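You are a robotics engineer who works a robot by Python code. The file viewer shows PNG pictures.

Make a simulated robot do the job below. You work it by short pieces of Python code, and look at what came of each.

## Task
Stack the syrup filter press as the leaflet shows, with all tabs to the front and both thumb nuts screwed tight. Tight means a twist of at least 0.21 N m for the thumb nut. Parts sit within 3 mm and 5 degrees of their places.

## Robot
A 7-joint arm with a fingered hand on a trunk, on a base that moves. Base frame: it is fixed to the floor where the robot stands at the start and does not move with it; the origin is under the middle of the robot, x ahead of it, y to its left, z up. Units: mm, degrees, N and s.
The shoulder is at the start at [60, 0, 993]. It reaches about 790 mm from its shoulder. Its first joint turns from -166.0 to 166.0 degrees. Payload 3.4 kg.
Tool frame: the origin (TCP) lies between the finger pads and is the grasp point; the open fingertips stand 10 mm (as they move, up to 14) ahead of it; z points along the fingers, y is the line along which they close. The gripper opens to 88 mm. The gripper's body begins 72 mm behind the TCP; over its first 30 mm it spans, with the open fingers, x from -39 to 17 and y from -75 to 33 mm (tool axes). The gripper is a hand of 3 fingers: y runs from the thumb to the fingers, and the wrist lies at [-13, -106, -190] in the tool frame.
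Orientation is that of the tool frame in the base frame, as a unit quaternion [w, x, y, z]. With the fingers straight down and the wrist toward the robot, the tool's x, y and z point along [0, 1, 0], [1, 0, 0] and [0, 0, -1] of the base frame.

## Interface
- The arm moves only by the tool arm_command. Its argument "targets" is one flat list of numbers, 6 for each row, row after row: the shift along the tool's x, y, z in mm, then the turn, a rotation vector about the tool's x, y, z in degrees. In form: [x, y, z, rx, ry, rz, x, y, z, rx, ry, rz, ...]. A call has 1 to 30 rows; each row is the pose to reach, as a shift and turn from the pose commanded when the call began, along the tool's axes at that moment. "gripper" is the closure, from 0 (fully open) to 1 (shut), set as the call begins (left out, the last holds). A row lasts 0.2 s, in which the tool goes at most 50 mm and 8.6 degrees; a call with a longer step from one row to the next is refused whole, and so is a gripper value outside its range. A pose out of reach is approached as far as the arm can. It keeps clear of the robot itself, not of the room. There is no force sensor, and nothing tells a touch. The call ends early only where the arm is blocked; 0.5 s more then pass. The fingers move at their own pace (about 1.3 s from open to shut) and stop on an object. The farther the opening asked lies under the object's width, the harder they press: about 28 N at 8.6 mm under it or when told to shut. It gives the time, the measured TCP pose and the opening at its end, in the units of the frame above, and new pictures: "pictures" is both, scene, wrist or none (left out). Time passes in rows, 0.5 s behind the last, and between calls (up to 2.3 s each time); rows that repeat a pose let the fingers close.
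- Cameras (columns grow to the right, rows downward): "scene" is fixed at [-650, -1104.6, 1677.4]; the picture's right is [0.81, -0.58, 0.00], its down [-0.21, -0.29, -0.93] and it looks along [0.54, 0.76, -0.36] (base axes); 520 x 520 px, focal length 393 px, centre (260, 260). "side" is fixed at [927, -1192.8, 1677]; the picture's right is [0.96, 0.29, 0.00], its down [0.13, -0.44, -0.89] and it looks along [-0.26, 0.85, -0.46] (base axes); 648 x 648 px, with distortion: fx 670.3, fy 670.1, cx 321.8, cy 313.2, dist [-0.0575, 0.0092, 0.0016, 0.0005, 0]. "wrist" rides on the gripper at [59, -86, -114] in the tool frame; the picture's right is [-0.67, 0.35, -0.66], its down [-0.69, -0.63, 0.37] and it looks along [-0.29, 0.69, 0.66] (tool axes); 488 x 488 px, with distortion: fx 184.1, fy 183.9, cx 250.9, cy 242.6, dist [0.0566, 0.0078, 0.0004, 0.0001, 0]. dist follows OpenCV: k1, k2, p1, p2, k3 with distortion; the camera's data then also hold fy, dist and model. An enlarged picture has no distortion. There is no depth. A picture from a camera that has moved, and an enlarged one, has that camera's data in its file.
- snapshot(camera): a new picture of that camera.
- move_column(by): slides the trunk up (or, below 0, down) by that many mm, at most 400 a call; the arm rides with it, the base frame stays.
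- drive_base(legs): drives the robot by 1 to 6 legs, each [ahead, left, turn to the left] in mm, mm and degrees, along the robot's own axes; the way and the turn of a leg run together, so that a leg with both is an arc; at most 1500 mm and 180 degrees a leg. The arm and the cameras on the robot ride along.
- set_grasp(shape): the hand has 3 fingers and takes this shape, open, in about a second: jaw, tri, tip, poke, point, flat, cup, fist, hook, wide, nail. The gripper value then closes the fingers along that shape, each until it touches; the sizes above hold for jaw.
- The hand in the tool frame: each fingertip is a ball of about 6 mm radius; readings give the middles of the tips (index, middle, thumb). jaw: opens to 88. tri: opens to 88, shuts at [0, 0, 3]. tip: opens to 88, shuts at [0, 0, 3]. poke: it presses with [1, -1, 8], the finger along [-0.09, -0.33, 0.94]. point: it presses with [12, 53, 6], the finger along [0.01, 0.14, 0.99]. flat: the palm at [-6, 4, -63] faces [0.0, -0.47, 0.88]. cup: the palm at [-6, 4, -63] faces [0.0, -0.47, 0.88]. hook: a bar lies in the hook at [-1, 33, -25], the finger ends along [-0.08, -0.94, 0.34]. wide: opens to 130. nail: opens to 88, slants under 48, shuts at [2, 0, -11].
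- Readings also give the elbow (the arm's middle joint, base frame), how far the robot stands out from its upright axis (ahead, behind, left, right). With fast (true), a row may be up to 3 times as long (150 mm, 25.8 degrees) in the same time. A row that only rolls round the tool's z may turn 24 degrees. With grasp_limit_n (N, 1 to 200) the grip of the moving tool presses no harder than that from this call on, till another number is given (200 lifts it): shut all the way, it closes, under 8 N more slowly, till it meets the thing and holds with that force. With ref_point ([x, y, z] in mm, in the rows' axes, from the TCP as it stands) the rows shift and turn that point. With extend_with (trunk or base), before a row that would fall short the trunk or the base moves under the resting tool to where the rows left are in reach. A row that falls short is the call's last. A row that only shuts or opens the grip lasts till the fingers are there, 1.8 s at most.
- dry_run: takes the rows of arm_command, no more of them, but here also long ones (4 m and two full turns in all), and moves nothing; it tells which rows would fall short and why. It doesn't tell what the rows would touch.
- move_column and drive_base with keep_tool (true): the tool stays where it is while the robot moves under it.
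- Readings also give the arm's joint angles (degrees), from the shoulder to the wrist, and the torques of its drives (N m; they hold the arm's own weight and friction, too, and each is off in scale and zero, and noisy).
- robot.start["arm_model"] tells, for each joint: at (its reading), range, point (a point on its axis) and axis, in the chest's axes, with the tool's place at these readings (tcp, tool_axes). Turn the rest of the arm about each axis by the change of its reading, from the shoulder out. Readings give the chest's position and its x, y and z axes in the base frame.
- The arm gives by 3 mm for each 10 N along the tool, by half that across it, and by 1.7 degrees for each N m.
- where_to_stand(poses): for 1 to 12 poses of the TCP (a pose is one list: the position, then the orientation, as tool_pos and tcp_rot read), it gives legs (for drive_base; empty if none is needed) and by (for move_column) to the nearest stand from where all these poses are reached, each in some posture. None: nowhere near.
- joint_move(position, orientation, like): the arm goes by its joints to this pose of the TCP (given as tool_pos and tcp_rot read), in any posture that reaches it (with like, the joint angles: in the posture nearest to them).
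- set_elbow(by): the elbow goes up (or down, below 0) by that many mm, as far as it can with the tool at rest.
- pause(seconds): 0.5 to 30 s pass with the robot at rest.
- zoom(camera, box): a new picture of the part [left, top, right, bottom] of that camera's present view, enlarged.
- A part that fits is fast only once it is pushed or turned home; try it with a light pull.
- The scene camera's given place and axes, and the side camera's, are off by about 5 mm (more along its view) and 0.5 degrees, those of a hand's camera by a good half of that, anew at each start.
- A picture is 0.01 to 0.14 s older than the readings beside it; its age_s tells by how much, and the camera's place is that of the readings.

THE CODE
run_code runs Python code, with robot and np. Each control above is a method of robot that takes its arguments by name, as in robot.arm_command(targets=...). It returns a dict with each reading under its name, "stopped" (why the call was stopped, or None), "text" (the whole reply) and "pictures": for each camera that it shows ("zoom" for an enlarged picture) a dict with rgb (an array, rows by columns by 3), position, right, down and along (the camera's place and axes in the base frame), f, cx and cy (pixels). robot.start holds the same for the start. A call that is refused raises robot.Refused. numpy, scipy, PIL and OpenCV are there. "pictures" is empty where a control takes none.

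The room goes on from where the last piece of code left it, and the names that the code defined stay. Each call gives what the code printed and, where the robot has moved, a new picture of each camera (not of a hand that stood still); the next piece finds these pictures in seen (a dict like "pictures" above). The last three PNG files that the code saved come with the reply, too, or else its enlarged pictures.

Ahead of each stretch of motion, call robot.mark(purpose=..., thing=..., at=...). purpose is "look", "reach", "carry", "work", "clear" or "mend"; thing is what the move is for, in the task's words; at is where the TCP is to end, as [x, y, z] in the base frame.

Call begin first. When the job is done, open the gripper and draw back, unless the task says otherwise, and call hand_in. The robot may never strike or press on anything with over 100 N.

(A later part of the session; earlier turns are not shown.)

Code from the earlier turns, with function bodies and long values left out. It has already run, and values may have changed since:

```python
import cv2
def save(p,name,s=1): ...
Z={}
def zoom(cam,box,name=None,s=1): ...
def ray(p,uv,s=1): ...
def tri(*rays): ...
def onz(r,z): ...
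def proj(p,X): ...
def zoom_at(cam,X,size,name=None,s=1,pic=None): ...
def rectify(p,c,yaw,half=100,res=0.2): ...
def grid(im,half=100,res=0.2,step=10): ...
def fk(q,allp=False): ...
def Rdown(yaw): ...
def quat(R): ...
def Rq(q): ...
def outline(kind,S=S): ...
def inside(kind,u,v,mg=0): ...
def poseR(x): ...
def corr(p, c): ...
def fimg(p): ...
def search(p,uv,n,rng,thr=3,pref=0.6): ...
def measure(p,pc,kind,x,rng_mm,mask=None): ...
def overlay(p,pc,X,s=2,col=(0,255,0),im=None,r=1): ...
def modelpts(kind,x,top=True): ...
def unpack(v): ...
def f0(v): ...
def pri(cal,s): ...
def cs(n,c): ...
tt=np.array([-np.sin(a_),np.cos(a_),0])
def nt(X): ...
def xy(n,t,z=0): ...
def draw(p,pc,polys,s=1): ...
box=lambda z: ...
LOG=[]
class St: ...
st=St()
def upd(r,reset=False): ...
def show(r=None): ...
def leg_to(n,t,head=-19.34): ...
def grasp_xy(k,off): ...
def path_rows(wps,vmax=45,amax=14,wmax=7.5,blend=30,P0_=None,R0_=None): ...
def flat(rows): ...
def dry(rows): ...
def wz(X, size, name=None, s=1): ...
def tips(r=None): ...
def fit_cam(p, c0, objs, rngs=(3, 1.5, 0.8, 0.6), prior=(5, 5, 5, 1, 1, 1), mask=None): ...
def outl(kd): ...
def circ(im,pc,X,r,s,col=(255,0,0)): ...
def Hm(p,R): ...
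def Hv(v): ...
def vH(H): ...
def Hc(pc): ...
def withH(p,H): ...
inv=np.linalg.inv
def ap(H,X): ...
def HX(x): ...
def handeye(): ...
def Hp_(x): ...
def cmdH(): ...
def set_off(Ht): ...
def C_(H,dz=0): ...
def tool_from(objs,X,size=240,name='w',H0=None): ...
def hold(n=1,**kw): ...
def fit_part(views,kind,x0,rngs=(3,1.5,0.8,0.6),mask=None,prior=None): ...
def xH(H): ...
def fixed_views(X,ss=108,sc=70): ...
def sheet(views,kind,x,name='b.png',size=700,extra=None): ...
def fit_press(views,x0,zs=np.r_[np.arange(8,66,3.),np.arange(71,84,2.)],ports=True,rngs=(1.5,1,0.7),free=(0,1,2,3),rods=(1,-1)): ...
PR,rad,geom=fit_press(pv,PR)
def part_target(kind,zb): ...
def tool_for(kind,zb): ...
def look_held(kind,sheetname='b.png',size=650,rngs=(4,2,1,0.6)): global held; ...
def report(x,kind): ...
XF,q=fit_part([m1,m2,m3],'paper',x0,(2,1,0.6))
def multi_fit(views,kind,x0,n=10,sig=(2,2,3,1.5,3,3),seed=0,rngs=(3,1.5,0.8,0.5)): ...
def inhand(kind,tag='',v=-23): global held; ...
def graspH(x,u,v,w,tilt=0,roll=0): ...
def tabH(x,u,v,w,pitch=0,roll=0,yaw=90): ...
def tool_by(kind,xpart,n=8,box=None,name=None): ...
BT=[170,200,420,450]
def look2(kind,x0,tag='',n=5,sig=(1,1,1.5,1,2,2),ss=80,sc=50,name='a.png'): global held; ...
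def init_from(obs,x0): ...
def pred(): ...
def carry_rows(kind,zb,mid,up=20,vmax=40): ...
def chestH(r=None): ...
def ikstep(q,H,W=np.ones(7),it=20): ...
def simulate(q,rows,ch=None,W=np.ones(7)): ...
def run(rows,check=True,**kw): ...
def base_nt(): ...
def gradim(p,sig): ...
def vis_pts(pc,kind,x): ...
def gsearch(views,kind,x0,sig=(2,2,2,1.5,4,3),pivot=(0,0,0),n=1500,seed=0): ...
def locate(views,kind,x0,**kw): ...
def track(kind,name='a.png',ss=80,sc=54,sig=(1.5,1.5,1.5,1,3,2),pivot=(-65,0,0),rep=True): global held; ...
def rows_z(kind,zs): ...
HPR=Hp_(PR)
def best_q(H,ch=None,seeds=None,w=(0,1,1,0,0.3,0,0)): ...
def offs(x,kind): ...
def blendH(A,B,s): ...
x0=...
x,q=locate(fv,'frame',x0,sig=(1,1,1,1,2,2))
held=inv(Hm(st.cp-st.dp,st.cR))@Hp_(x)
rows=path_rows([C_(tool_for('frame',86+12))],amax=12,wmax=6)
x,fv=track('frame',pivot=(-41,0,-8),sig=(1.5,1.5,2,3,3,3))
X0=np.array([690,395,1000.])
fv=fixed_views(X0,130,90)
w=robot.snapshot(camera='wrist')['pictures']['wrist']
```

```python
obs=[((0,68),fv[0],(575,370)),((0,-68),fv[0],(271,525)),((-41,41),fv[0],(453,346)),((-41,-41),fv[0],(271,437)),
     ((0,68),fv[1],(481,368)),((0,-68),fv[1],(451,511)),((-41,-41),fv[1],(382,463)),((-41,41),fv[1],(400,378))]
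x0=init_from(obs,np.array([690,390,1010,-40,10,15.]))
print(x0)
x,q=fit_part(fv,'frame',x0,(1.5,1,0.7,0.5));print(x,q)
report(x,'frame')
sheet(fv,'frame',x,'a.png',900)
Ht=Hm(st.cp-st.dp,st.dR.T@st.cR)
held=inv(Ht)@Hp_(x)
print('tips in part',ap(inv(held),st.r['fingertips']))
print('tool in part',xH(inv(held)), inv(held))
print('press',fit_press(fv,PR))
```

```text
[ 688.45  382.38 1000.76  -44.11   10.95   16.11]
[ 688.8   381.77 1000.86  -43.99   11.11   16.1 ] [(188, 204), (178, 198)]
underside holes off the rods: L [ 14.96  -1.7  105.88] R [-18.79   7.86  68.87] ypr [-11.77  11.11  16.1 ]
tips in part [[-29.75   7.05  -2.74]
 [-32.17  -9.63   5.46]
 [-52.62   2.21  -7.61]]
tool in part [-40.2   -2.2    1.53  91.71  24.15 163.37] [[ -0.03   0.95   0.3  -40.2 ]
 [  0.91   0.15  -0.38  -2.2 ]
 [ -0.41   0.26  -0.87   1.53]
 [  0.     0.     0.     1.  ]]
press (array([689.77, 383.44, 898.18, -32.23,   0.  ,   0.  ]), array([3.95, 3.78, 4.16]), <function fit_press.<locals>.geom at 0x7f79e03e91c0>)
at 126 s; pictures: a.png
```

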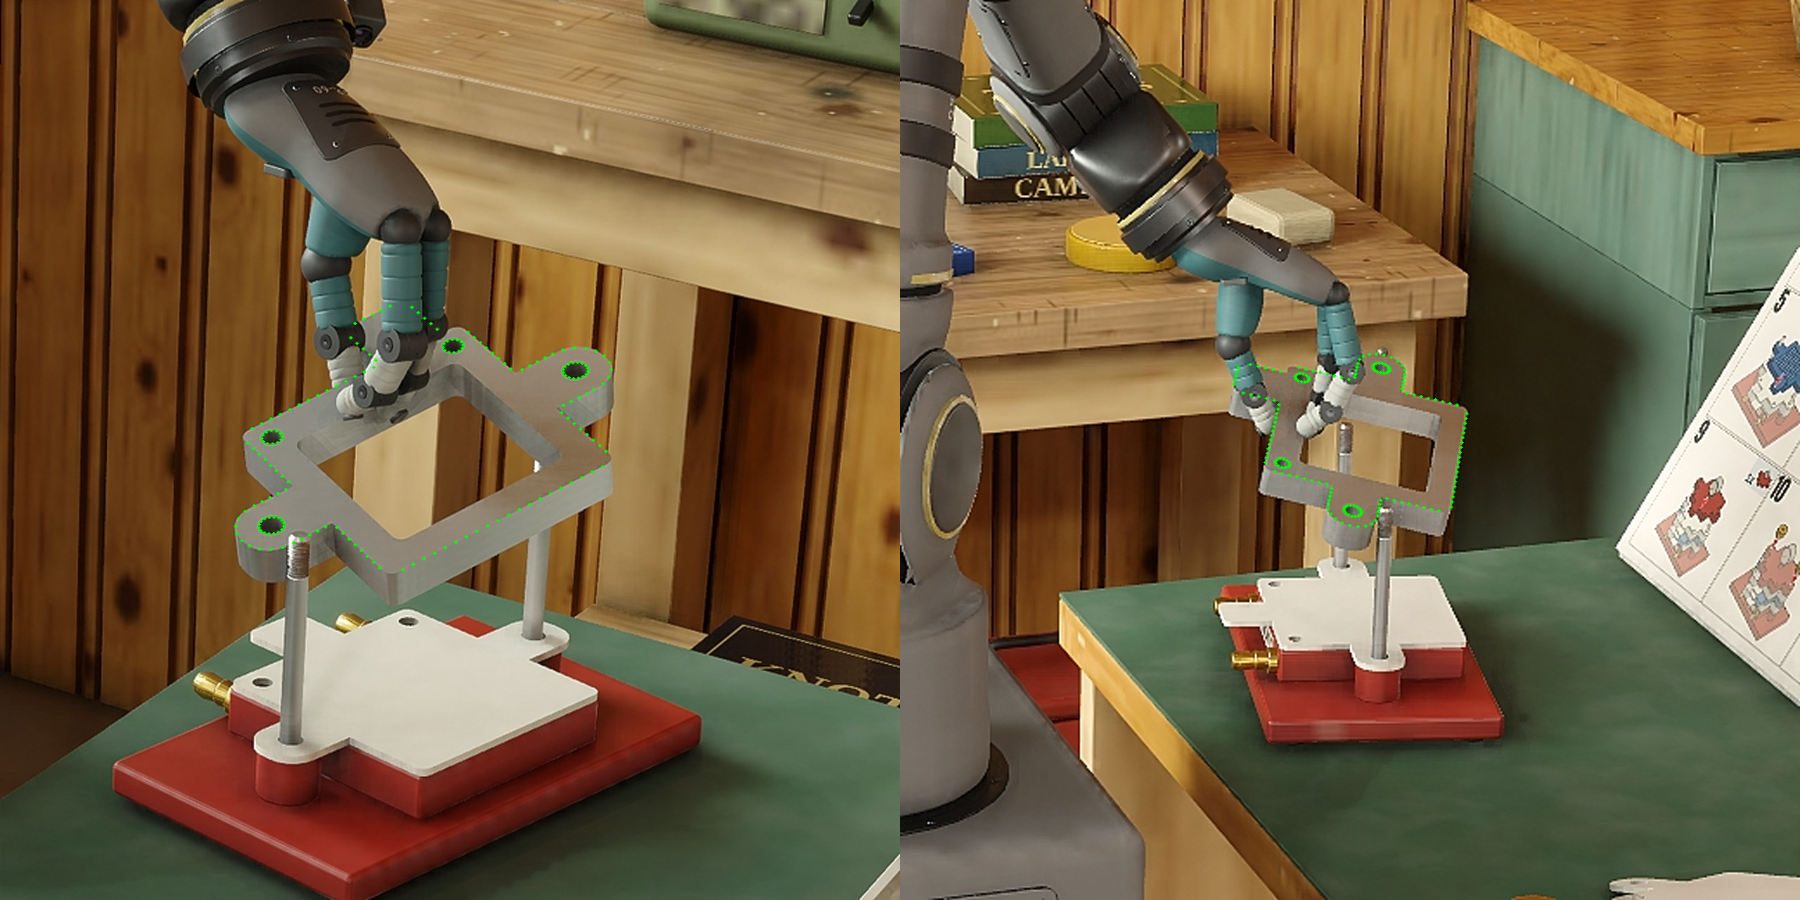

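```python
import os
for l in LOG:
    print(l['clock'],l['tool_pos'],l.get('grip_width'),np.array(l['fingertips']).ravel().tolist())
print(list(Z.keys()));print(sorted([f for f in os.listdir('.') if f.endswith('png')]))
print(LOG[-1].keys())
```

```text
5 [4.9, 48.8, 1.5, -9.7, 50.1, 3.2, 0.2, -49.9, 0.6]
5.0 [358.2, -216.4, 1096.3] 128.1 [5.4, 71.6, -11.7, -9.2, 68.5, -10.6, -0.1, -69.3, -12.1]
8.9 [766.6, -228.6, 909.5] 114.2 [4.5, 61.6, -6.1, -9.1, 63.2, -4.8, 0.5, -64.2, -6.3]
10.1 [764.9, -227.0, 878.6] 108.5 [4.4, 59.2, -3.7, -9.4, 59.8, -2.1, 0.3, -59.8, -4.5]
11.1 [765.1, -226.9, 878.8] 100.1 [4.3, 55.5, -1.2, -8.7, 55.0, 0.0, 0.0, -53.3, -1.3]
12.6 [731.5, -214.3, 948.8] 98.6 [5.0, 54.1, -1.3, -8.7, 55.0, 0.0, 0.0, -53.3, -1.3]
17.4 [703.7, 407.9, 992.7] 81.4 [4.8, 46.6, 3.2, -9.5, 49.6, 3.2, 0.2, -49.0, 1.9]
22.6 [488.1, -179.9, 889.6] 102.9 [4.6, 59.2, -2.1, -9.5, 59.9, -2.9, 0.0, -60.1, -3.9]
23.6 [486.5, -181.0, 878.1] 102.9 [4.6, 59.2, -2.1, -9.5, 59.9, -2.9, 0.0, -60.1, -3.9]
24.4 [485.8, -179.7, 878.5] 97.3 [5.1, 52.7, 0.8, -8.3, 57.2, -1.1, 0.1, -56.8, -2.0]
25.4 [486.9, -180.6, 885.1] 96.7 [5.1, 47.6, 2.7, -8.3, 57.2, -1.1, 0.0, -54.3, -1.3]
26.9 [486.6, -180.5, 885.5] 90.4 [4.7, 45.0, 2.9, -9.4, 52.1, 0.7, 0.4, -49.7, 0.7]
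28.4 [486.6, -180.5, 885.5] 90.4 [4.7, 45.0, 2.9, -9.4, 52.1, 0.7, 0.4, -49.7, 0.7]
29.9 [486.6, -180.5, 885.5] 90.4 [4.7, 45.0, 2.9, -9.4, 52.1, 0.7, 0.4, -49.7, 0.7]
31.3 [491.1, -182.3, 882.8] 111.0 [4.9, 61.0, -5.6, -8.9, 61.0, -2.9, -0.3, -61.6, -6.1]
32.2 [490.6, -179.9, 876.3] 111.0 [4.9, 61.0, -5.6, -8.9, 61.0, -2.9, -0.3, -61.6, -6.1]
33.7 [491.9, -180.3, 877.0] 93.9 [4.9, 54.0, 0.8, -8.7, 53.2, 2.3, 0.3, -54.4, -1.5]
34.6 [491.5, -180.6, 884.6] 93.5 [4.9, 54.0, 0.8, -8.7, 53.2, 2.3, 1.2, -55.7, -0.6]
36.1 [491.5, -180.7, 884.6] 93.6 [4.9, 54.0, 0.8, -9.4, 54.2, 2.3, -0.3, -53.4, -1.0]
37.6 [491.5, -180.7, 884.6] 93.6 [4.9, 54.0, 0.8, -9.4, 54.2, 2.3, -0.3, -53.4, -1.0]
39.1 [491.5, -180.7, 884.6] 94.3 [5.2, 54.7, 0.1, -9.4, 54.2, 2.3, 0.6, -53.9, -0.9]
40.2 [491.5, -181.1, 898.9] 94.4 [5.2, 54.7, 0.1, -9.4, 54.2, 2.3, 0.6, -53.9, -0.9]
41.7 [491.2, -180.9, 899.1] 92.9 [4.9, 54.2, 0.5, -9.4, 54.2, 2.3, 0.7, -54.7, -1.0]
43.2 [491.2, -180.9, 899.1] 93.8 [4.9, 54.2, 0.5, -9.4, 54.2, 2.3, 0.8, -54.3, -1.7]
44.7 [491.2, -180.9, 899.0] 93.8 [4.9, 54.2, 0.5, -9.4, 54.2, 2.3, 0.8, -54.3, -1.7]
46.0 [492.4, -181.3, 878.5] 93.3 [5.2, 55.1, 0.4, -8.0, 53.6, 2.4, 0.8, -54.3, -1.7]
47.6 [491.5, -180.9, 877.0] 105.6 [4.1, 59.3, -3.0, -8.7, 59.2, -1.1, -0.7, -58.6, -4.2]
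48.8 [492.5, -180.3, 878.0] 96.1 [5.5, 54.1, -1.3, -9.0, 54.1, 0.4, -1.1, -52.9, 0.1]
50.0 [491.8, -180.7, 894.1] 94.5 [5.4, 54.7, -1.3, -9.0, 54.9, 0.5, 1.0, -53.3, 0.4]
52.0 [491.9, -180.7, 894.0] 79.3 [4.8, 46.7, 2.6, -9.3, 47.0, 3.1, -0.7, -47.9, 0.6]
54.0 [491.9, -180.7, 894.0] 79.3 [4.8, 46.7, 2.6, -9.3, 47.0, 3.1, -0.7, -47.9, 0.6]
56.0 [491.9, -180.7, 894.0] 79.3 [4.8, 46.7, 2.6, -9.3, 47.0, 3.1, -0.7, -47.9, 0.6]
57.5 [479.6, -173.1, 877.0] 102.4 [5.3, 56.9, -0.3, -9.5, 60.0, -2.4, 0.0, -60.1, -4.3]
58.8 [480.6, -173.0, 879.4] 93.3 [5.2, 52.2, 0.9, -9.1, 51.3, 2.2, -0.6, -57.3, -1.8]
60.0 [479.4, -173.7, 897.2] 79.9 [5.6, 43.1, 4.0, -9.3, 46.1, 3.9, -0.5, -41.6, 3.0]
61.5 [479.7, -174.0, 897.1] 79.3 [5.0, 46.9, 2.7, -8.7, 48.2, 3.3, -0.4, -48.1, 2.2]
63.0 [479.7, -174.0, 897.1] 79.3 [5.0, 46.9, 2.7, -8.7, 48.2, 3.3, -0.4, -48.1, 2.2]
64.5 [488.9, -175.9, 876.4] 102.6 [4.4, 56.0, -1.2, -8.8, 59.3, -2.5, -0.8, -60.1, -2.6]
65.8 [489.2, -176.2, 876.9] 98.0 [5.1, 52.8, 1.3, -9.0, 55.4, -1.4, 1.5, -54.0, -2.0]
66.8 [489.4, -176.1, 876.9] 98.2 [5.2, 54.5, 1.1, -9.0, 55.4, -1.4, 1.5, -54.0, -2.0]
67.8 [490.2, -175.9, 878.1] 98.8 [5.2, 53.0, 0.7, -9.0, 55.4, -1.4, -0.2, -56.1, -1.9]
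68.6 [489.9, -176.5, 879.1] 97.2 [5.4, 51.5, 0.8, -9.4, 54.1, -0.8, -0.2, -56.1, -1.9]
70.2 [487.5, -176.1, 875.3] 117.7 [5.6, 64.3, -6.3, -9.0, 63.4, -6.2, -0.3, -65.4, -6.8]
71.7 [487.1, -175.6, 878.2] 92.3 [5.1, 54.0, -0.8, -8.2, 52.8, 1.4, -0.3, -56.0, -1.0]
72.7 [487.6, -176.2, 890.8] 78.7 [5.1, 42.2, 3.4, -9.3, 47.0, 3.5, 0.0, -38.8, 3.8]
73.9 [487.4, -176.3, 916.8] 81.4 [4.9, 46.8, 3.5, -9.3, 47.0, 3.5, -0.5, -48.0, 1.5]
74.8 [487.1, -176.5, 916.9] 80.0 [4.1, 49.0, 1.7, -8.7, 49.5, 3.9, -0.6, -49.9, 0.7]
78.4 [422.2, -125.1, 899.3] 37.4 [5.4, 24.0, 3.2, -9.2, 23.9, 2.6, -1.2, -25.2, 2.0]
79.4 [421.6, -125.5, 882.7] 37.4 [5.4, 24.0, 3.2, -9.2, 23.9, 2.6, -1.2, -25.2, 2.0]
81.0 [421.6, -125.5, 882.8] 11.0 [4.9, 12.0, 4.0, -9.0, 12.8, 4.2, -0.4, -12.1, 3.3]
81.9 [415.7, -130.9, 882.1] 37.2 [5.0, 24.4, 4.0, -9.0, 25.3, 3.9, 0.2, -26.8, 2.0]
82.6 [420.4, -131.4, 882.1] 37.5 [5.0, 24.4, 4.0, -9.0, 25.3, 3.9, -0.2, -27.6, 3.2]
83.8 [420.6, -131.6, 882.2] 24.3 [5.2, 16.3, 3.0, -10.4, 17.8, 3.0, 0.6, -18.1, 1.6]
84.9 [421.1, -130.4, 896.6] 23.8 [4.8, 16.9, 2.9, -10.4, 17.8, 3.0, 0.6, -18.1, 1.6]
86.4 [421.3, -130.8, 897.0] 23.8 [4.8, 16.9, 2.9, -10.4, 17.8, 3.0, 0.6, -18.1, 1.6]
87.9 [421.3, -130.8, 897.0] 23.8 [4.8, 16.9, 2.9, -10.4, 17.8, 3.0, 0.6, -18.1, 1.6]
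92.4 [622.7, 375.3, 1017.9] 23.8 [5.3, 16.7, 3.3, -10.4, 17.8, 3.0, -0.6, -18.7, 2.2]
92.4 [622.7, 375.3, 1017.9] 23.8 [5.3, 16.7, 3.3, -10.4, 17.8, 3.0, -0.6, -18.7, 2.2]
96.9 [624.3, 374.8, 1019.5] 23.8 [5.3, 16.7, 3.3, -10.4, 17.8, 3.0, -0.6, -18.7, 2.2]
98.5 [631.2, 422.2, 991.9] 23.8 [5.3, 16.7, 3.3, -9.5, 18.1, 3.0, -0.6, -18.7, 2.2]
100.0 [632.1, 423.4, 974.8] 23.8 [5.3, 16.7, 3.3, -9.5, 18.1, 3.0, -0.6, -18.7, 2.2]
102.3 [632.2, 423.4, 903.2] 23.6 [5.3, 16.7, 3.3, -9.5, 18.1, 3.0, -0.6, -18.7, 2.2]
103.4 [633.4, 422.2, 904.2] 34.2 [5.3, 23.3, 2.9, -9.3, 23.8, 3.9, -0.8, -24.5, 1.6]
104.9 [621.5, 426.5, 1022.6] 34.3 [5.3, 23.3, 2.9, -9.3, 23.8, 3.9, -0.8, -24.5, 1.6]
109.3 [585.0, -186.7, 959.0] 34.3 [5.3, 23.3, 2.9, -9.3, 23.8, 3.9, -0.8, -24.5, 1.6]
110.5 [584.8, -187.6, 905.5] 30.0 [4.8, 21.9, 3.8, -9.2, 21.2, 2.5, -0.3, -21.1, 1.2]
111.5 [585.9, -188.2, 890.3] 30.0 [4.8, 21.9, 3.8, -9.2, 21.2, 2.5, -0.3, -21.1, 1.2]
113.1 [585.0, -188.4, 889.2] 6.9 [4.8, 9.6, 4.0, -9.5, 10.6, 3.4, -0.2, -12.9, 2.3]
114.2 [585.6, -186.9, 912.5] 6.4 [5.1, 11.2, 4.4, -9.2, 10.6, 4.3, 0.1, -12.2, 2.2]
119.7 [655.7, 411.2, 1009.2] 6.0 [5.9, 10.4, 4.1, -11.8, 11.3, 3.0, 0.1, -12.2, 2.2]
120.7 [655.3, 412.2, 997.9] 6.4 [4.8, 10.3, 3.8, -13.2, 11.0, 2.8, 0.0, -13.2, 2.1]
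121.3 [656.8, 412.6, 998.0] 6.8 [4.8, 10.3, 3.8, -13.2, 11.0, 2.8, -1.3, -13.2, 1.9]
122.9 [656.6, 413.4, 987.7] 5.2 [5.1, 5.9, 3.0, -13.2, 11.0, 2.8, -5.0, -14.7, 1.7]
124.1 [655.9, 413.1, 1006.1] 5.8 [5.5, 6.8, 2.9, -8.6, 10.3, 3.2, -1.7, -15.6, 2.8]
125.7 [657.9, 412.3, 1008.4] 7.9 [6.1, 8.0, 2.1, -8.9, 12.8, 4.1, 1.8, -15.8, 2.7]
126.5 [656.9, 411.5, 1007.8] 7.0 [9.9, 10.2, 3.3, -8.6, 7.6, 1.8, 8.1, -13.6, 2.6]
['leaf', 'parts', 'base', 'wleaf', 'sparts', 'sbase', 'side_blue', 'scene_blue', 'side_p1', 'scene_p1', 'side_p2', 'scene_p2', 'side_p3', 'scene_p3', 'side_p4', 'scene_p4', 'side_f1', 'scene_f1', 'side_f2', 'scene_f2', 'side_red', 'scene_red', 'nuts', 'rbase', 'rbase2', 'w0_p1', 'w0_blue', 'w0_p2', 'w0_f1', 'w0_p3', 'lo', 'side_press', 'scene_press', 'w1_p1', 'w1_blue', 'w1_p2', 'w1_f1', 'w1_p3', 'w2_p4', 's2', 'w2_red', 'w2_f2', 'w', 'm1', 'm2', 'm3', 'wpress', 'h1', 'h2']
['a.png', 'b.png', 'b2.png', 'b3.png', 'b4.png', 'base.png', 'c.png', 'f1rect.png', 'h1.png', 'h2.png', 'leaf.png', 'lo.png', 'm1.png', 'm2.png', 'm3.png', 'matedge.png', 'nuts.png', 'parts.png', 'press.png', 'rails.png', 'raw.png', 'rbase.png', 'rbase2.png', 'rect.png', 's2.png', 'sbase.png', 'scene_blue.png', 'scene_f1.png', 'scene_f2.png', 'scene_p1.png', 'scene_p2.png', 'scene_p3.png', 'scene_p4.png', 'scene_press.png', 'scene_red.png', 'side_blue.png', 'side_f1.png', 'side_f2.png', 'side_p1.png', 'side_p2.png', 'side_p3.png', 'side_p4.png', 'side_press.png', 'side_red.png', 'sparts.png', 'w.png', 'w0_blue.png', 'w0_f1.png', 'w0_p1.png', 'w0_p2.png', 'w0_p3.png', 'w1_blue.png', 'w1_f1.png', 'w1_p1.png', 'w1_p2.png', 'w1_p3.png', 'w2_f2.png', 'w2_p4.png', 'w2_red.png', 'wleaf.png', 'wpress.png']
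dict_keys(['stopped', 'clock', 'tool_pos', 'tcp_rot', 'grip_width', 'shape', 'fingertips', 'joint angles', 'joint torques', 'elbow', 'trunk travel left (down, up)', 'robot x, y, heading', 'stands out', 'chest position', 'chest axes'])
at 126 s; pictures: none, as the robot has not moved
```

```python
u_=HPR[:3,0]
x1=x.copy();x1[:3]+=[0,0,34];x1[:3]-=6*u_;x1[4]=6;x1[5]=10
x2=np.r_[xy(575,430,1022),-36,0,2]
x3=np.r_[xy(605,375,915),-32.2,-2,-2]
x4=np.r_[xy(605,375,862.5+16+1),-32.2,-1,-1]
wps=[C_(Hp_(a)@inv(held)) for a in (x1,x2,x3,x4)]
rows=path_rows(wps,vmax=45,amax=14,wmax=7,blend=25)
print(len(rows));print(robot.dry_run(targets=flat(rows))['text'])
print(simulate(st.r['joint angles'],rows))
for p,R in rows:
    Hx=Hm(p-st.dp,R)@held
    pts=ap(inv(HPR)@Hx,np.array([[0,-81,-16],[50,-50,-16],[0,81,-16],[50,50,-16]]))
    print(np.round(pts).astype(int).tolist())
```

```text
11
every row is in reach
fingertips at the last pose, as now bent (base frame): [[672.0, 179.0, 874.0], [662.0, 167.0, 883.0], [650.0, 187.0, 869.0]]
[[ -51.77    9.7     5.42  116.18  -52.6    64.53  102.99    0.  ]
 [ -52.98    9.84    6.01  114.39  -53.73   69.62  101.02    0.  ]
 [ -51.71    6.73    4.76  118.62  -56.92   68.41   98.7     0.  ]
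 [ -48.79    2.56    2.03  125.58  -62.07   63.24   96.93    0.  ]
 [ -45.52   -0.9    -1.19  131.59  -68.55   57.89   95.66    0.  ]
 [ -41.85   -3.11   -4.83  136.53  -76.78   52.36   95.68    0.  ]
 [ -38.97    0.95   -7.58  139.76  -87.98   47.59  103.57    0.  ]
 [ -36.67    9.03   -9.97  141.13 -101.67   45.06  116.28    0.  ]
 [ -34.36   18.06  -11.74  140.75 -114.54   45.09  128.63    0.  ]
 [ -33.11   24.25  -11.64  139.58 -119.98   45.55  135.92    0.  ]
 [ -32.55   27.37  -11.27  138.79 -122.01   45.91  139.24    0.  ]]
[[-23, -74, 76], [33, -55, 76], [16, 79, 116], [57, 39, 100]]
[[-23, -78, 97], [33, -58, 97], [14, 77, 128], [55, 37, 116]]
[[-6, -104, 106], [49, -83, 107], [25, 53, 131], [68, 14, 122]]
[[21, -142, 106], [75, -118, 107], [46, 18, 124], [90, -20, 118]]
[[48, -179, 105], [101, -154, 106], [66, -19, 118], [112, -55, 114]]
[[74, -215, 103], [126, -188, 104], [86, -54, 110], [133, -89, 109]]
[[93, -238, 77], [145, -209, 78], [101, -76, 80], [149, -110, 80]]
[[110, -255, 42], [160, -225, 43], [114, -93, 41], [163, -125, 42]]
[[125, -270, 8], [175, -239, 9], [125, -108, 3], [175, -139, 6]]
[[127, -273, -19], [177, -242, -18], [128, -111, -23], [177, -142, -21]]
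[[127, -273, -33], [177, -242, -33], [127, -111, -36], [177, -142, -35]]
at 126 s; pictures: scene, wrist, side
```

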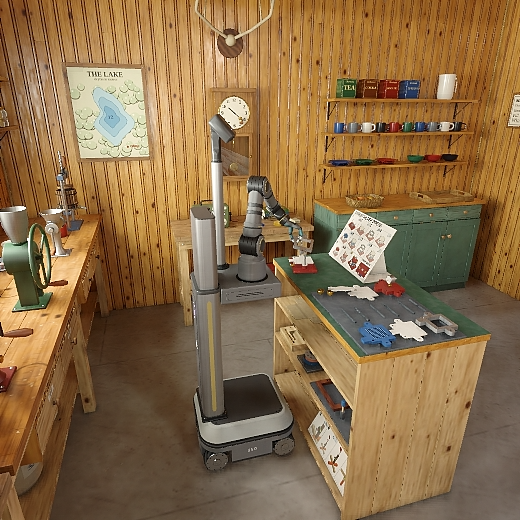

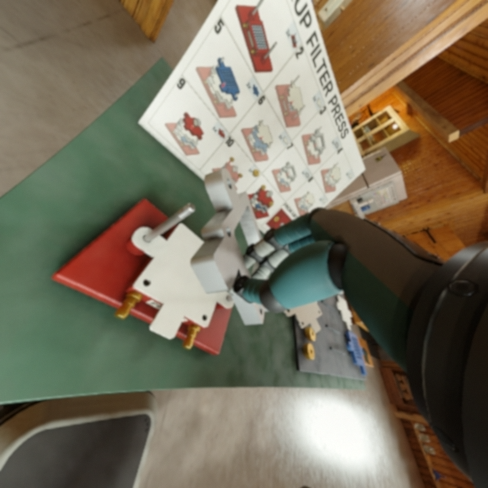

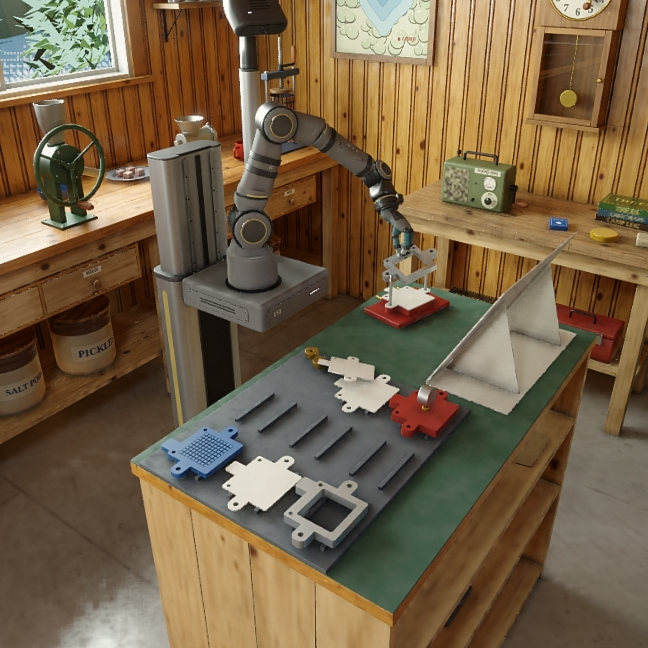

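```python
x2=np.r_[xy(575,425,1022),-34,2,4]
x3=np.r_[xy(610,368,915),-27,-1,2]
x4=np.r_[xy(610,368,862.5+16+1),-27,-1,2]
wps=[C_(Hp_(a)@inv(held)) for a in (x1,x2,x3,x4)]
rows=path_rows(wps,vmax=45,amax=14,wmax=7,blend=25)
print(simulate(st.r['joint angles'],rows)[-1], [j['range'] for j in robot.start['arm_model']['joints']] if 'joints' in robot.start['arm_model'] else robot.start['arm_model'].keys())
print(np.round([ap(inv(HPR)@Hm(p-st.dp,R),[59,-86,-114]) for p,R in rows]))
robot.mark(purpose='mend',thing='frame',at=[float(a) for a in rows[-1][0]])
run(rows);show()
fv=fixed_views(x4[:3],110,76)
xa,q=locate(fv,'frame',x4,sig=(3,3,3,4,4,5),pivot=(-41,0,0));print(xa,q,xa-x4)
sheet(fv,'frame',xa,'a.png',900)
```

```text
[ -27.43   25.73  -12.65  141.72 -139.05   44.11  148.38    0.  ] dict_keys(['at', 'range', 'point', 'axis', 'slides', 'tcp', 'tool_axes'])
[[-128.   92.  210.]
 [-134.   96.  216.]
 [-128.   77.  216.]
 [-112.   40.  209.]
 [ -96.    2.  202.]
 [ -80.  -35.  195.]
 [ -65.  -69.  180.]
 [ -54.  -90.  145.]
 [ -43. -111.  108.]
 [ -34. -129.   73.]
 [ -32. -131.   48.]
 [ -32. -131.   36.]]
{'stopped': None, 'clock': 129.5, 'tool_pos': [660.0, 165.0, 878.8], 'grip_width': 6.3, 'fingertips': [[4.3, 10.2, 4.7], [-9.9, 2.4, -0.6], [0.3, -13.5, 2.9]], 'joint angles': [-28.1, 25.3, -13.0, 141.9, -138.3, 44.0, 147.9], 'joint torques': [0.9, -9.13, -0.16, -3.62, 0.06, 1.29, 0.06], 'robot x, y, heading': [234.7, 314.0, -19.2], 'trunk travel left (down, up)': [-566.0, 24.0]}
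 err pos [ 1.12 -0.52  0.31] rot [-0.1   0.04  0.01]
[700.35 149.5  878.78 -13.91   0.08   0.12] [(179, 202), (184, 211)] [ 2.9   4.29 -0.72 13.09  1.08 -1.88]
at 129 s; pictures: scene, wrist, side, a.png
```

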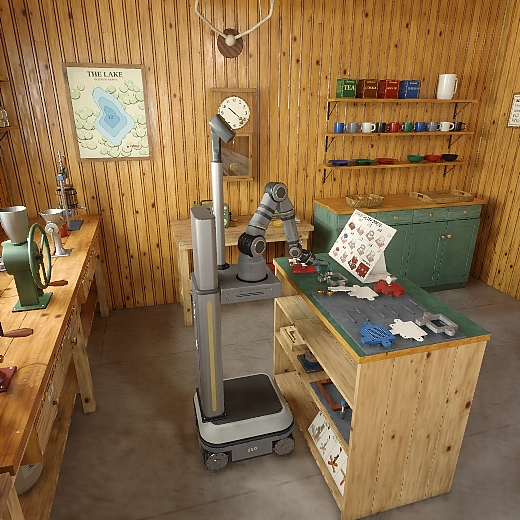

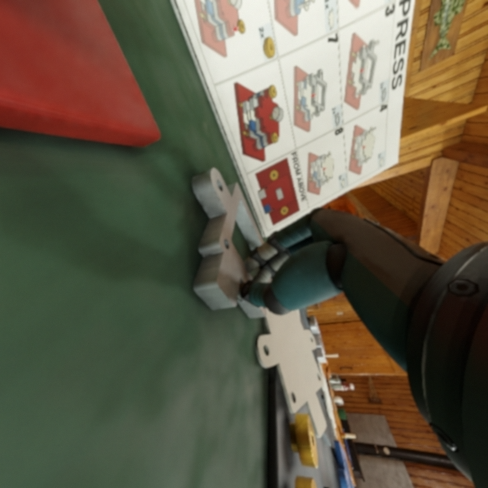

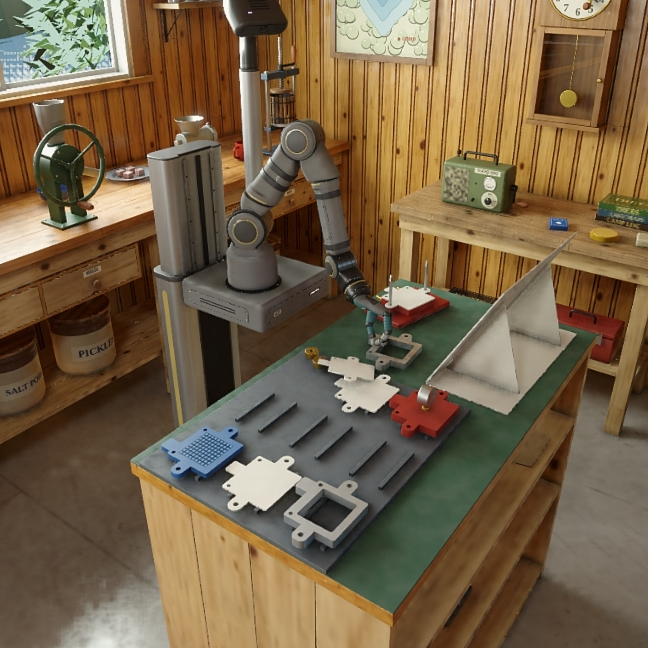

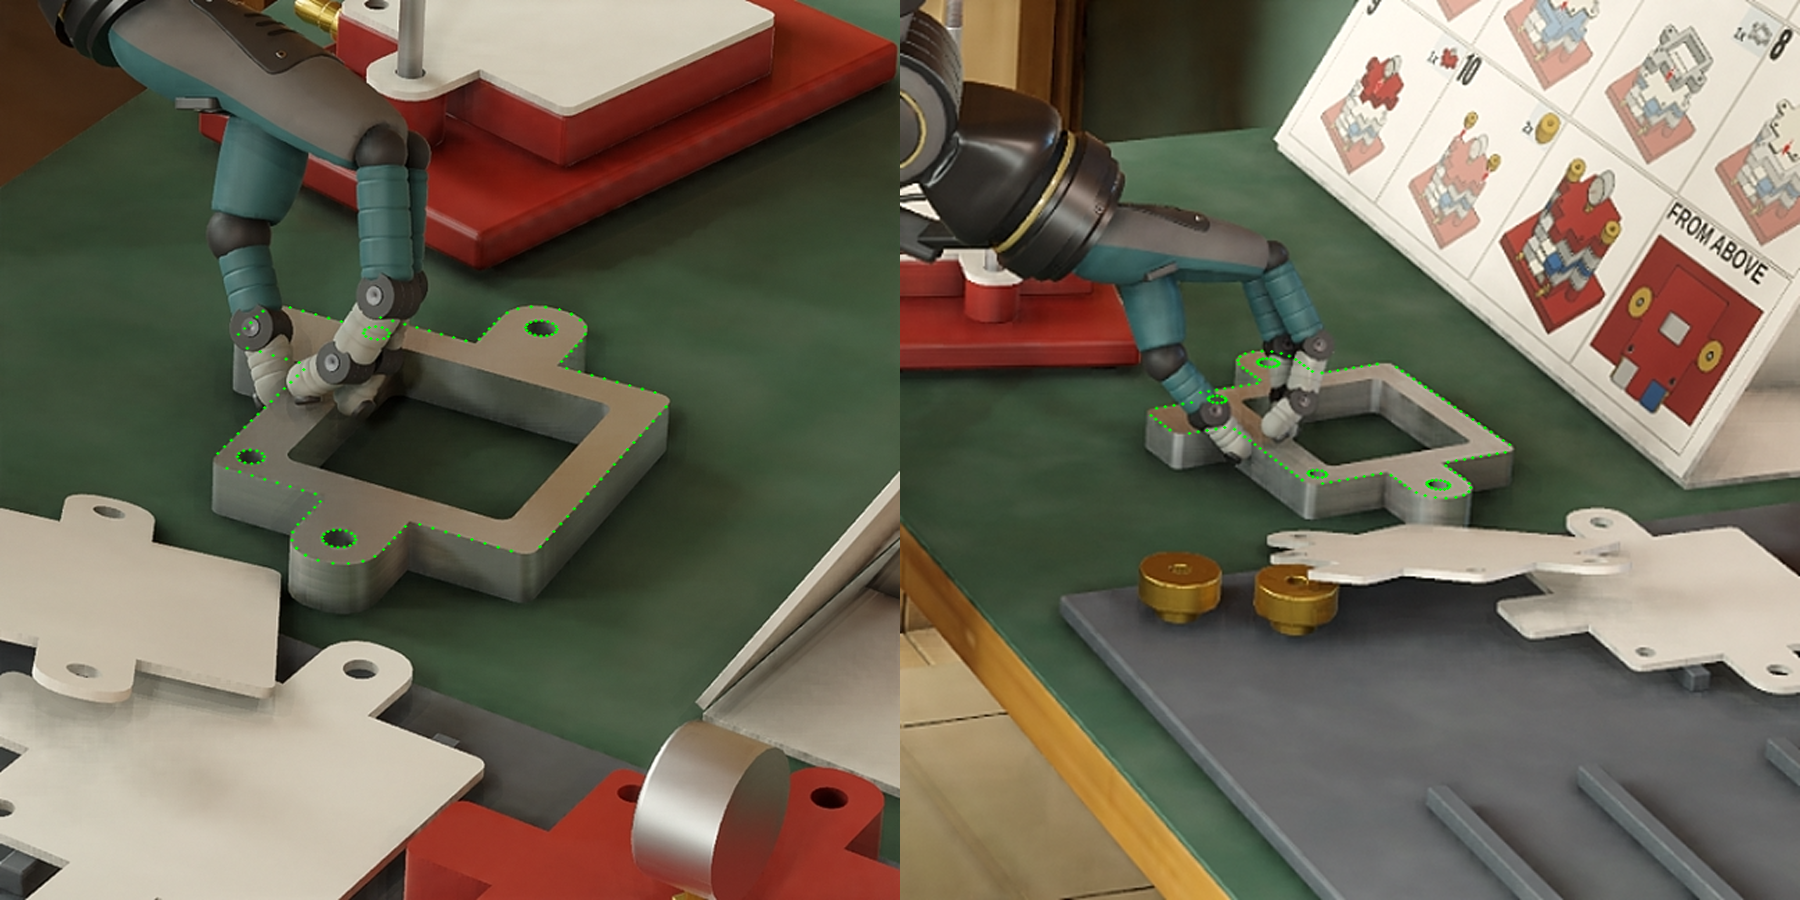

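```python
print(robot.start['arm_model']['range']); print(BT)
XA=xa.copy();XA[4:]=0;XA[2]=878.7
Ht=Hm(st.cp-st.dp,st.dR.T@st.cR)
print('tips in part',ap(inv(Hp_(XA))@Ht,st.r['fingertips']))
f2v=fixed_views(XF[:3],110,76)
xf,q=fit_part(f2v,'paper',XF,(2,1,0.7,0.5));print('fallen',xf,xf-XF,q)
G=graspH(XA,-41.5,1.5,-3.8,12)
print('tips at new grip',ap(inv(Hp_(XA))@G,np.array([[5,11,4],[-9.3,11,4],[0,-12.3,2.3],[0,-18,2.3]])))
rows=path_rows([C_(G)],vmax=45,wmax=7)
dry(rows);print(simulate(st.r['joint angles'],rows))
```

```text
[[-164.0, 164.0], [-84.0, 118.0], [-147.0, 147.0], [2.0, 147.0], [-164.0, 164.0], [-115.0, 115.0], [-172.0, 172.0]]
[170, 200, 420, 450]
tips in part [[-29.85   3.17  -1.34]
 [-41.19  -6.87   6.49]
 [-53.66   2.24  -4.94]]
fallen [628.83  28.41 886.23   8.66  10.21 -14.02] [ 0.06  0.19 -0.07  0.1  -0.03  0.06] [(186, 194), (171, 200)]
tips at new grip [[-29.91   6.5   -5.43]
 [-29.91  -7.8   -5.43]
 [-53.05   1.5   -8.61]
 [-58.63   1.5   -9.79]]
every row is in reach
fingertips at the last pose, as now bent (base frame): [[670.0, 167.0, 871.0], [659.0, 156.0, 874.0], [647.0, 168.0, 868.0]]
[[ -26.22   24.76  -12.96  142.27 -142.84   42.52  150.88    0.  ]
 [ -22.47   23.3   -12.63  142.95 -151.37   39.75  156.42    0.  ]
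 [ -13.18   21.61   -8.74  143.29 -164.     36.52  164.74    2.  ]
 [   6.88   20.92    5.8   143.34 -164.     34.58  169.04   22.77]
 [  26.38   22.49   21.59  143.13 -164.     33.02  168.01   31.36]
 [  46.44   27.5    39.68  142.28 -164.     31.15  157.11   24.86]]
at 129 s; pictures: scene, wrist, side, 409_zoom.png, 410_zoom.png
```

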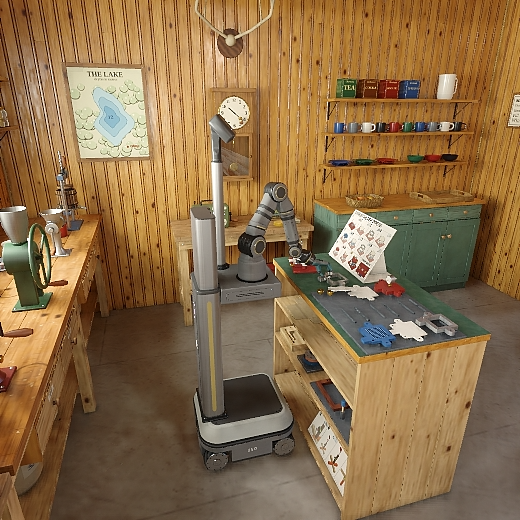

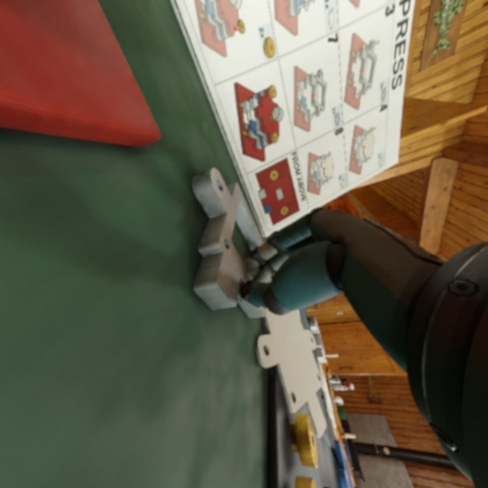

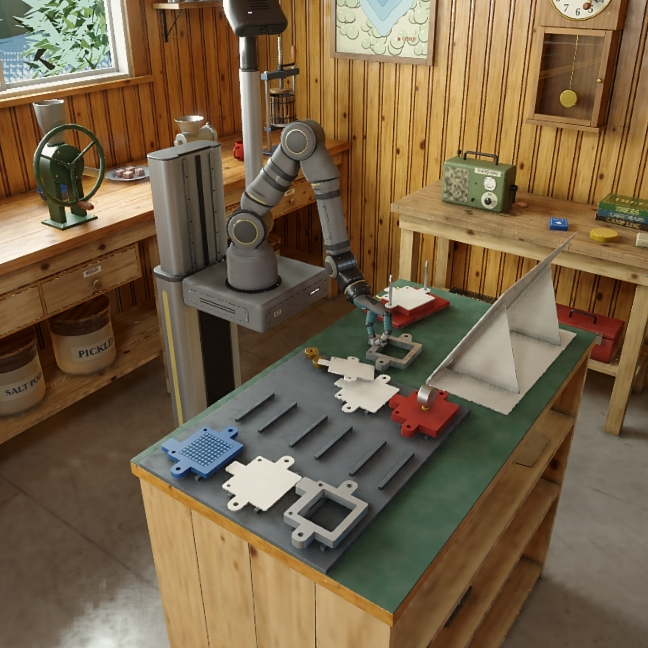

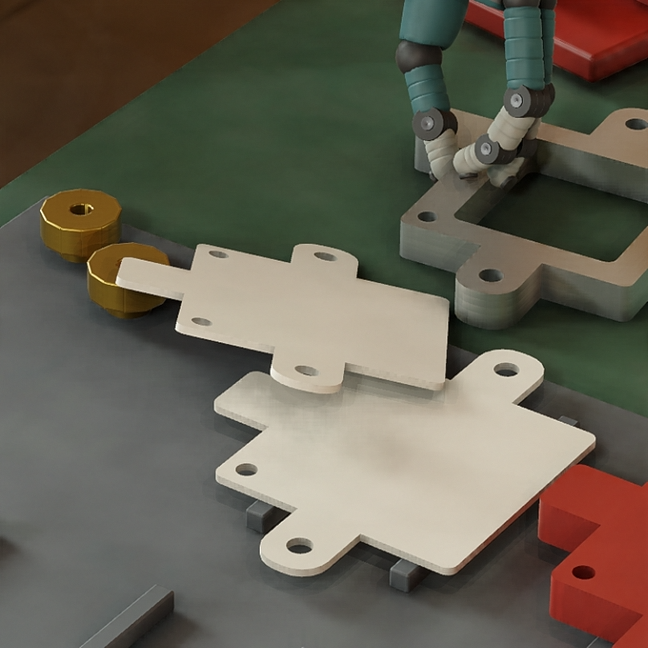

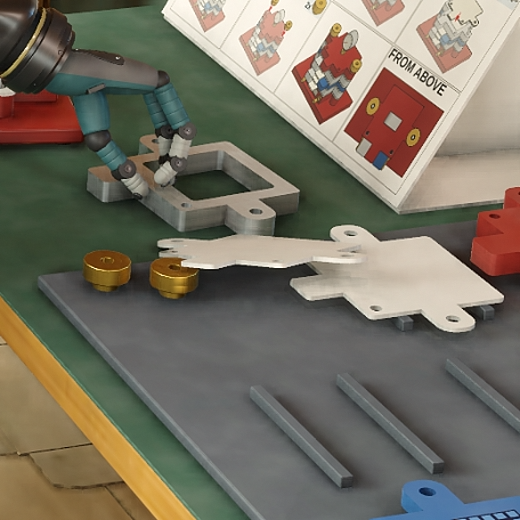

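```python
print(base_nt())
def ch_at(t,dz=0):
    ch=chestH().copy();ch[:3,3]+=(t-base_nt()[1])*tt+np.array([0,0,dz]);return ch
def sim_drive(q,H,t):
    t0=base_nt()[1]
    for s in np.linspace(0,1,12)[1:]: q,e=ikstep(q,inv(ch_at(t0+(t-t0)*s))@H,np.ones(7))
    return q
for t in(290,250,200):
    q=sim_drive(st.r['joint angles'],Hm(st.cp+[0,0,10],st.cR),t)
    print(t,q,simulate(q,rows,ch_at(t))[-1])
```

```text
[117.47 374.01   0.  ]
290 [ -38.83   26.02   -7.36  135.08 -114.25   45.17  134.57] [  -1.95   22.29   10.81  140.46 -164.     32.36  169.2     3.31]
250 [ -42.44   28.44   -4.53  129.85 -105.03   47.15  129.17] [ -21.88   23.2    -0.62  137.85 -157.08   31.01  170.68    0.  ]
200 [-45.98  32.25  -1.24 121.96 -95.48  50.32 122.78] [ -30.32   25.67    0.24  132.89 -141.36   30.67  162.32    0.  ]
at 129 s; pictures: none, as the robot has not moved
```

```python
G=graspH(XA,-41.5,1.5,-3.8,12)
hd=inv(G)@Hp_(XA)
for t in(190,170,150):
    q=sim_drive(st.r['joint angles'],Hm(st.cp+[0,0,10],st.cR),t)
    s=simulate(q,rows,ch_at(t));q=s[-1,:7]
    Hh=part_target('frame',92)@inv(hd);Hs=part_target('frame',3)@inv(hd)
    r2=path_rows([C_(G,125),C_(Hh,10),C_(Hs)],P0_=C_(G)[0],R0_=C_(G)[1])
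    s2=simulate(q,r2,ch_at(t))
    print(t,s[-1]);print(s2[::2])
print(leg_to(114,170))
```

```text
190 [ -31.89   26.27    0.35  131.69 -138.32   30.64  160.57    0.  ]
[[ -32.73   23.34   -0.51  132.23 -135.65   28.68  157.72    0.  ]
 [ -38.24    9.86   -6.19  132.73 -112.47   20.54  132.72    0.  ]
 [ -44.18    5.48   -2.56  127.21  -79.59   28.87  106.54    0.  ]
 [ -52.52   15.04    4.63  113.72  -67.99   46.71  108.66    0.  ]
 [ -60.2    28.69    8.82   93.06  -61.14   63.88  110.04    0.  ]
 [ -63.53   39.52    8.23   87.23  -62.9    64.75  117.22    0.01]
 [ -64.34   44.51    7.13   87.29  -65.18   62.08  122.08    0.  ]]
170 [ -34.87   27.58    0.56  129.1  -132.35   30.66  156.98    0.  ]
[[ -35.67   24.75   -0.26  129.63 -129.45   28.92  153.88    0.  ]
 [ -40.12   11.74   -4.89  130.12 -106.4    22.17  128.87    0.  ]
 [ -45.14    8.05   -0.83  123.96  -77.45   31.03  106.05    0.  ]
 [ -53.31   18.22    5.74  109.3   -66.94   48.8   108.04    0.  ]
 [ -61.12   32.53    9.38   87.14  -60.74   66.06  108.78    0.  ]
 [ -64.42   43.37    8.69   80.66  -62.17   66.98  115.19    0.  ]
 [ -65.14   48.16    7.64   80.73  -64.11   64.27  119.7     0.  ]]
150 [ -37.6    29.02    0.8   126.26 -126.52   30.79  153.25    0.  ]
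[[ -38.3    26.29    0.07  126.78 -123.46   29.28  149.96    0.  ]
 [ -41.47   13.75   -3.26  127.25 -101.07   23.93  125.45    0.  ]
 [ -45.66   10.72    1.18  120.5   -75.58   33.26  105.51    0.  ]
 [ -53.79   21.51    7.13  104.63  -66.14   51.01  107.32    0.  ]
 [ -61.87   36.61   10.21   80.72  -60.61   68.44  107.33    0.  ]
 [ -65.17   47.57    9.44   73.43  -61.76   69.46  112.96    0.  ]
 [ -65.8    52.17    8.46   73.51  -63.38   66.74  117.14    0.  ]]
[-3.71672654353865, -204.00298784370923, -0.14000000000000057]
at 129 s; pictures: none, as the robot has not moved
```

```python
robot.mark(purpose='mend',thing='frame',at=[float(a) for a in C_(G,12)[0]])
p0,R0=st.cp.copy(),st.cR.copy()
run([(p0,R0),(p0+[0,0,1],R0),(p0+[0,0,6],R0),(p0+[0,0,14],R0)],gripper=0.62,grasp_limit_n=20);show()
r=robot.drive_base(legs=[leg_to(114,175)],keep_tool=True);upd(r,True);print(r['text'][:600]);print(base_nt())
rows=path_rows([C_(G,13)],vmax=45,wmax=7.5,amax=22)
print(len(rows),simulate(st.r['joint angles'],rows)[-1])
run(rows);show()
fv=fixed_views(XA[:3],110,76)
xa,q=fit_part(fv,'frame',XA,(2,1,0.7,0.5));print(xa,q,xa-XA)
Ht,pc=tool_by('frame',xa,name='b.png')
sheet(fv,'frame',xa,'a.png',900,extra=ap(Ht,st.r['fingertips']))
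```

```text
{'stopped': None, 'clock': 131.8, 'tool_pos': [658.2, 165.2, 894.0], 'grip_width': 33.5, 'fingertips': [[4.8, 23.6, 3.0], [-9.5, 22.1, 2.5], [-0.2, -24.6, 2.6]], 'joint angles': [-28.4, 21.7, -13.5, 142.7, -136.8, 42.2, 144.9], 'joint torques': [0.54, -7.76, 0.07, -3.28, 0.05, 0.74, -0.04], 'robot x, y, heading': [234.7, 314.0, -19.2], 'trunk travel left (down, up)': [-566.0, 24.0]}
 err pos [-0.68 -0.32  1.51] rot [-0.02 -0.09 -0.12]
clock: 136.3
tool_pos: [658.9, 164.5, 892.7]
tcp_rot: [0.23, 0.806, 0.54, -0.08]
grip_width: 33.5
shape: jaw
fingertips: [[4.8, 23.6, 3.0], [-9.5, 22.1, 2.5], [-0.2, -24.6, 2.6]]
joint angles: [-47.6, 34.0, -0.2, 116.7, -90.6, 51.8, 118.2]
joint torques: [0.87, -10.45, 0.22, -3.91, -0.43, 0.61, 0.07]
elbow: [374.0, 188.6, 1291.3]
trunk travel left (down, up): [-566.0, 24.0]
robot x, y, heading: [163.9, 124.0, -19.7]
stands out: [498.0, 277.0, 325.0, 280.0]
chest position: [165.2, 129.3, 1093.4]
chest axes: [[0.9422, -0.3352, 0.0004], [0.3352, 0.9422, -0.0007], [-0.0001, 0.0008, 1.0]]
[113.59 171.28   0.  ]
5 [ -34.77   24.8    -0.3   129.74 -131.     28.69  154.69    0.  ]
{'stopped': None, 'clock': 137.8, 'tool_pos': [658.9, 164.8, 886.2], 'grip_width': 33.5, 'fingertips': [[4.8, 23.6, 3.0], [-9.5, 22.1, 2.5], [-0.2, -24.6, 2.6]], 'joint angles': [-34.1, 24.8, 0.2, 129.3, -130.5, 28.2, 153.9], 'joint torques': [1.06, -9.56, 0.63, -3.66, -0.16, 0.61, 0.05], 'robot x, y, heading': [164.0, 124.2, -19.7], 'trunk travel left (down, up)': [-566.0, 24.0]}
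 err pos [ 0.19 -0.19  0.06] rot [0.16 0.2  0.19]
[701.08 151.35 878.62 -11.89  -0.     0.  ] [(206, 218), (193, 213)] [ 0.73  1.85 -0.08  2.02 -0.    0.  ]
fit [(108, 134)] offset [-2.02  4.28 -2.11] [-0.3   0.03 -0.1 ]
at 138 s; pictures: scene, wrist, side, b.png, a.png
```

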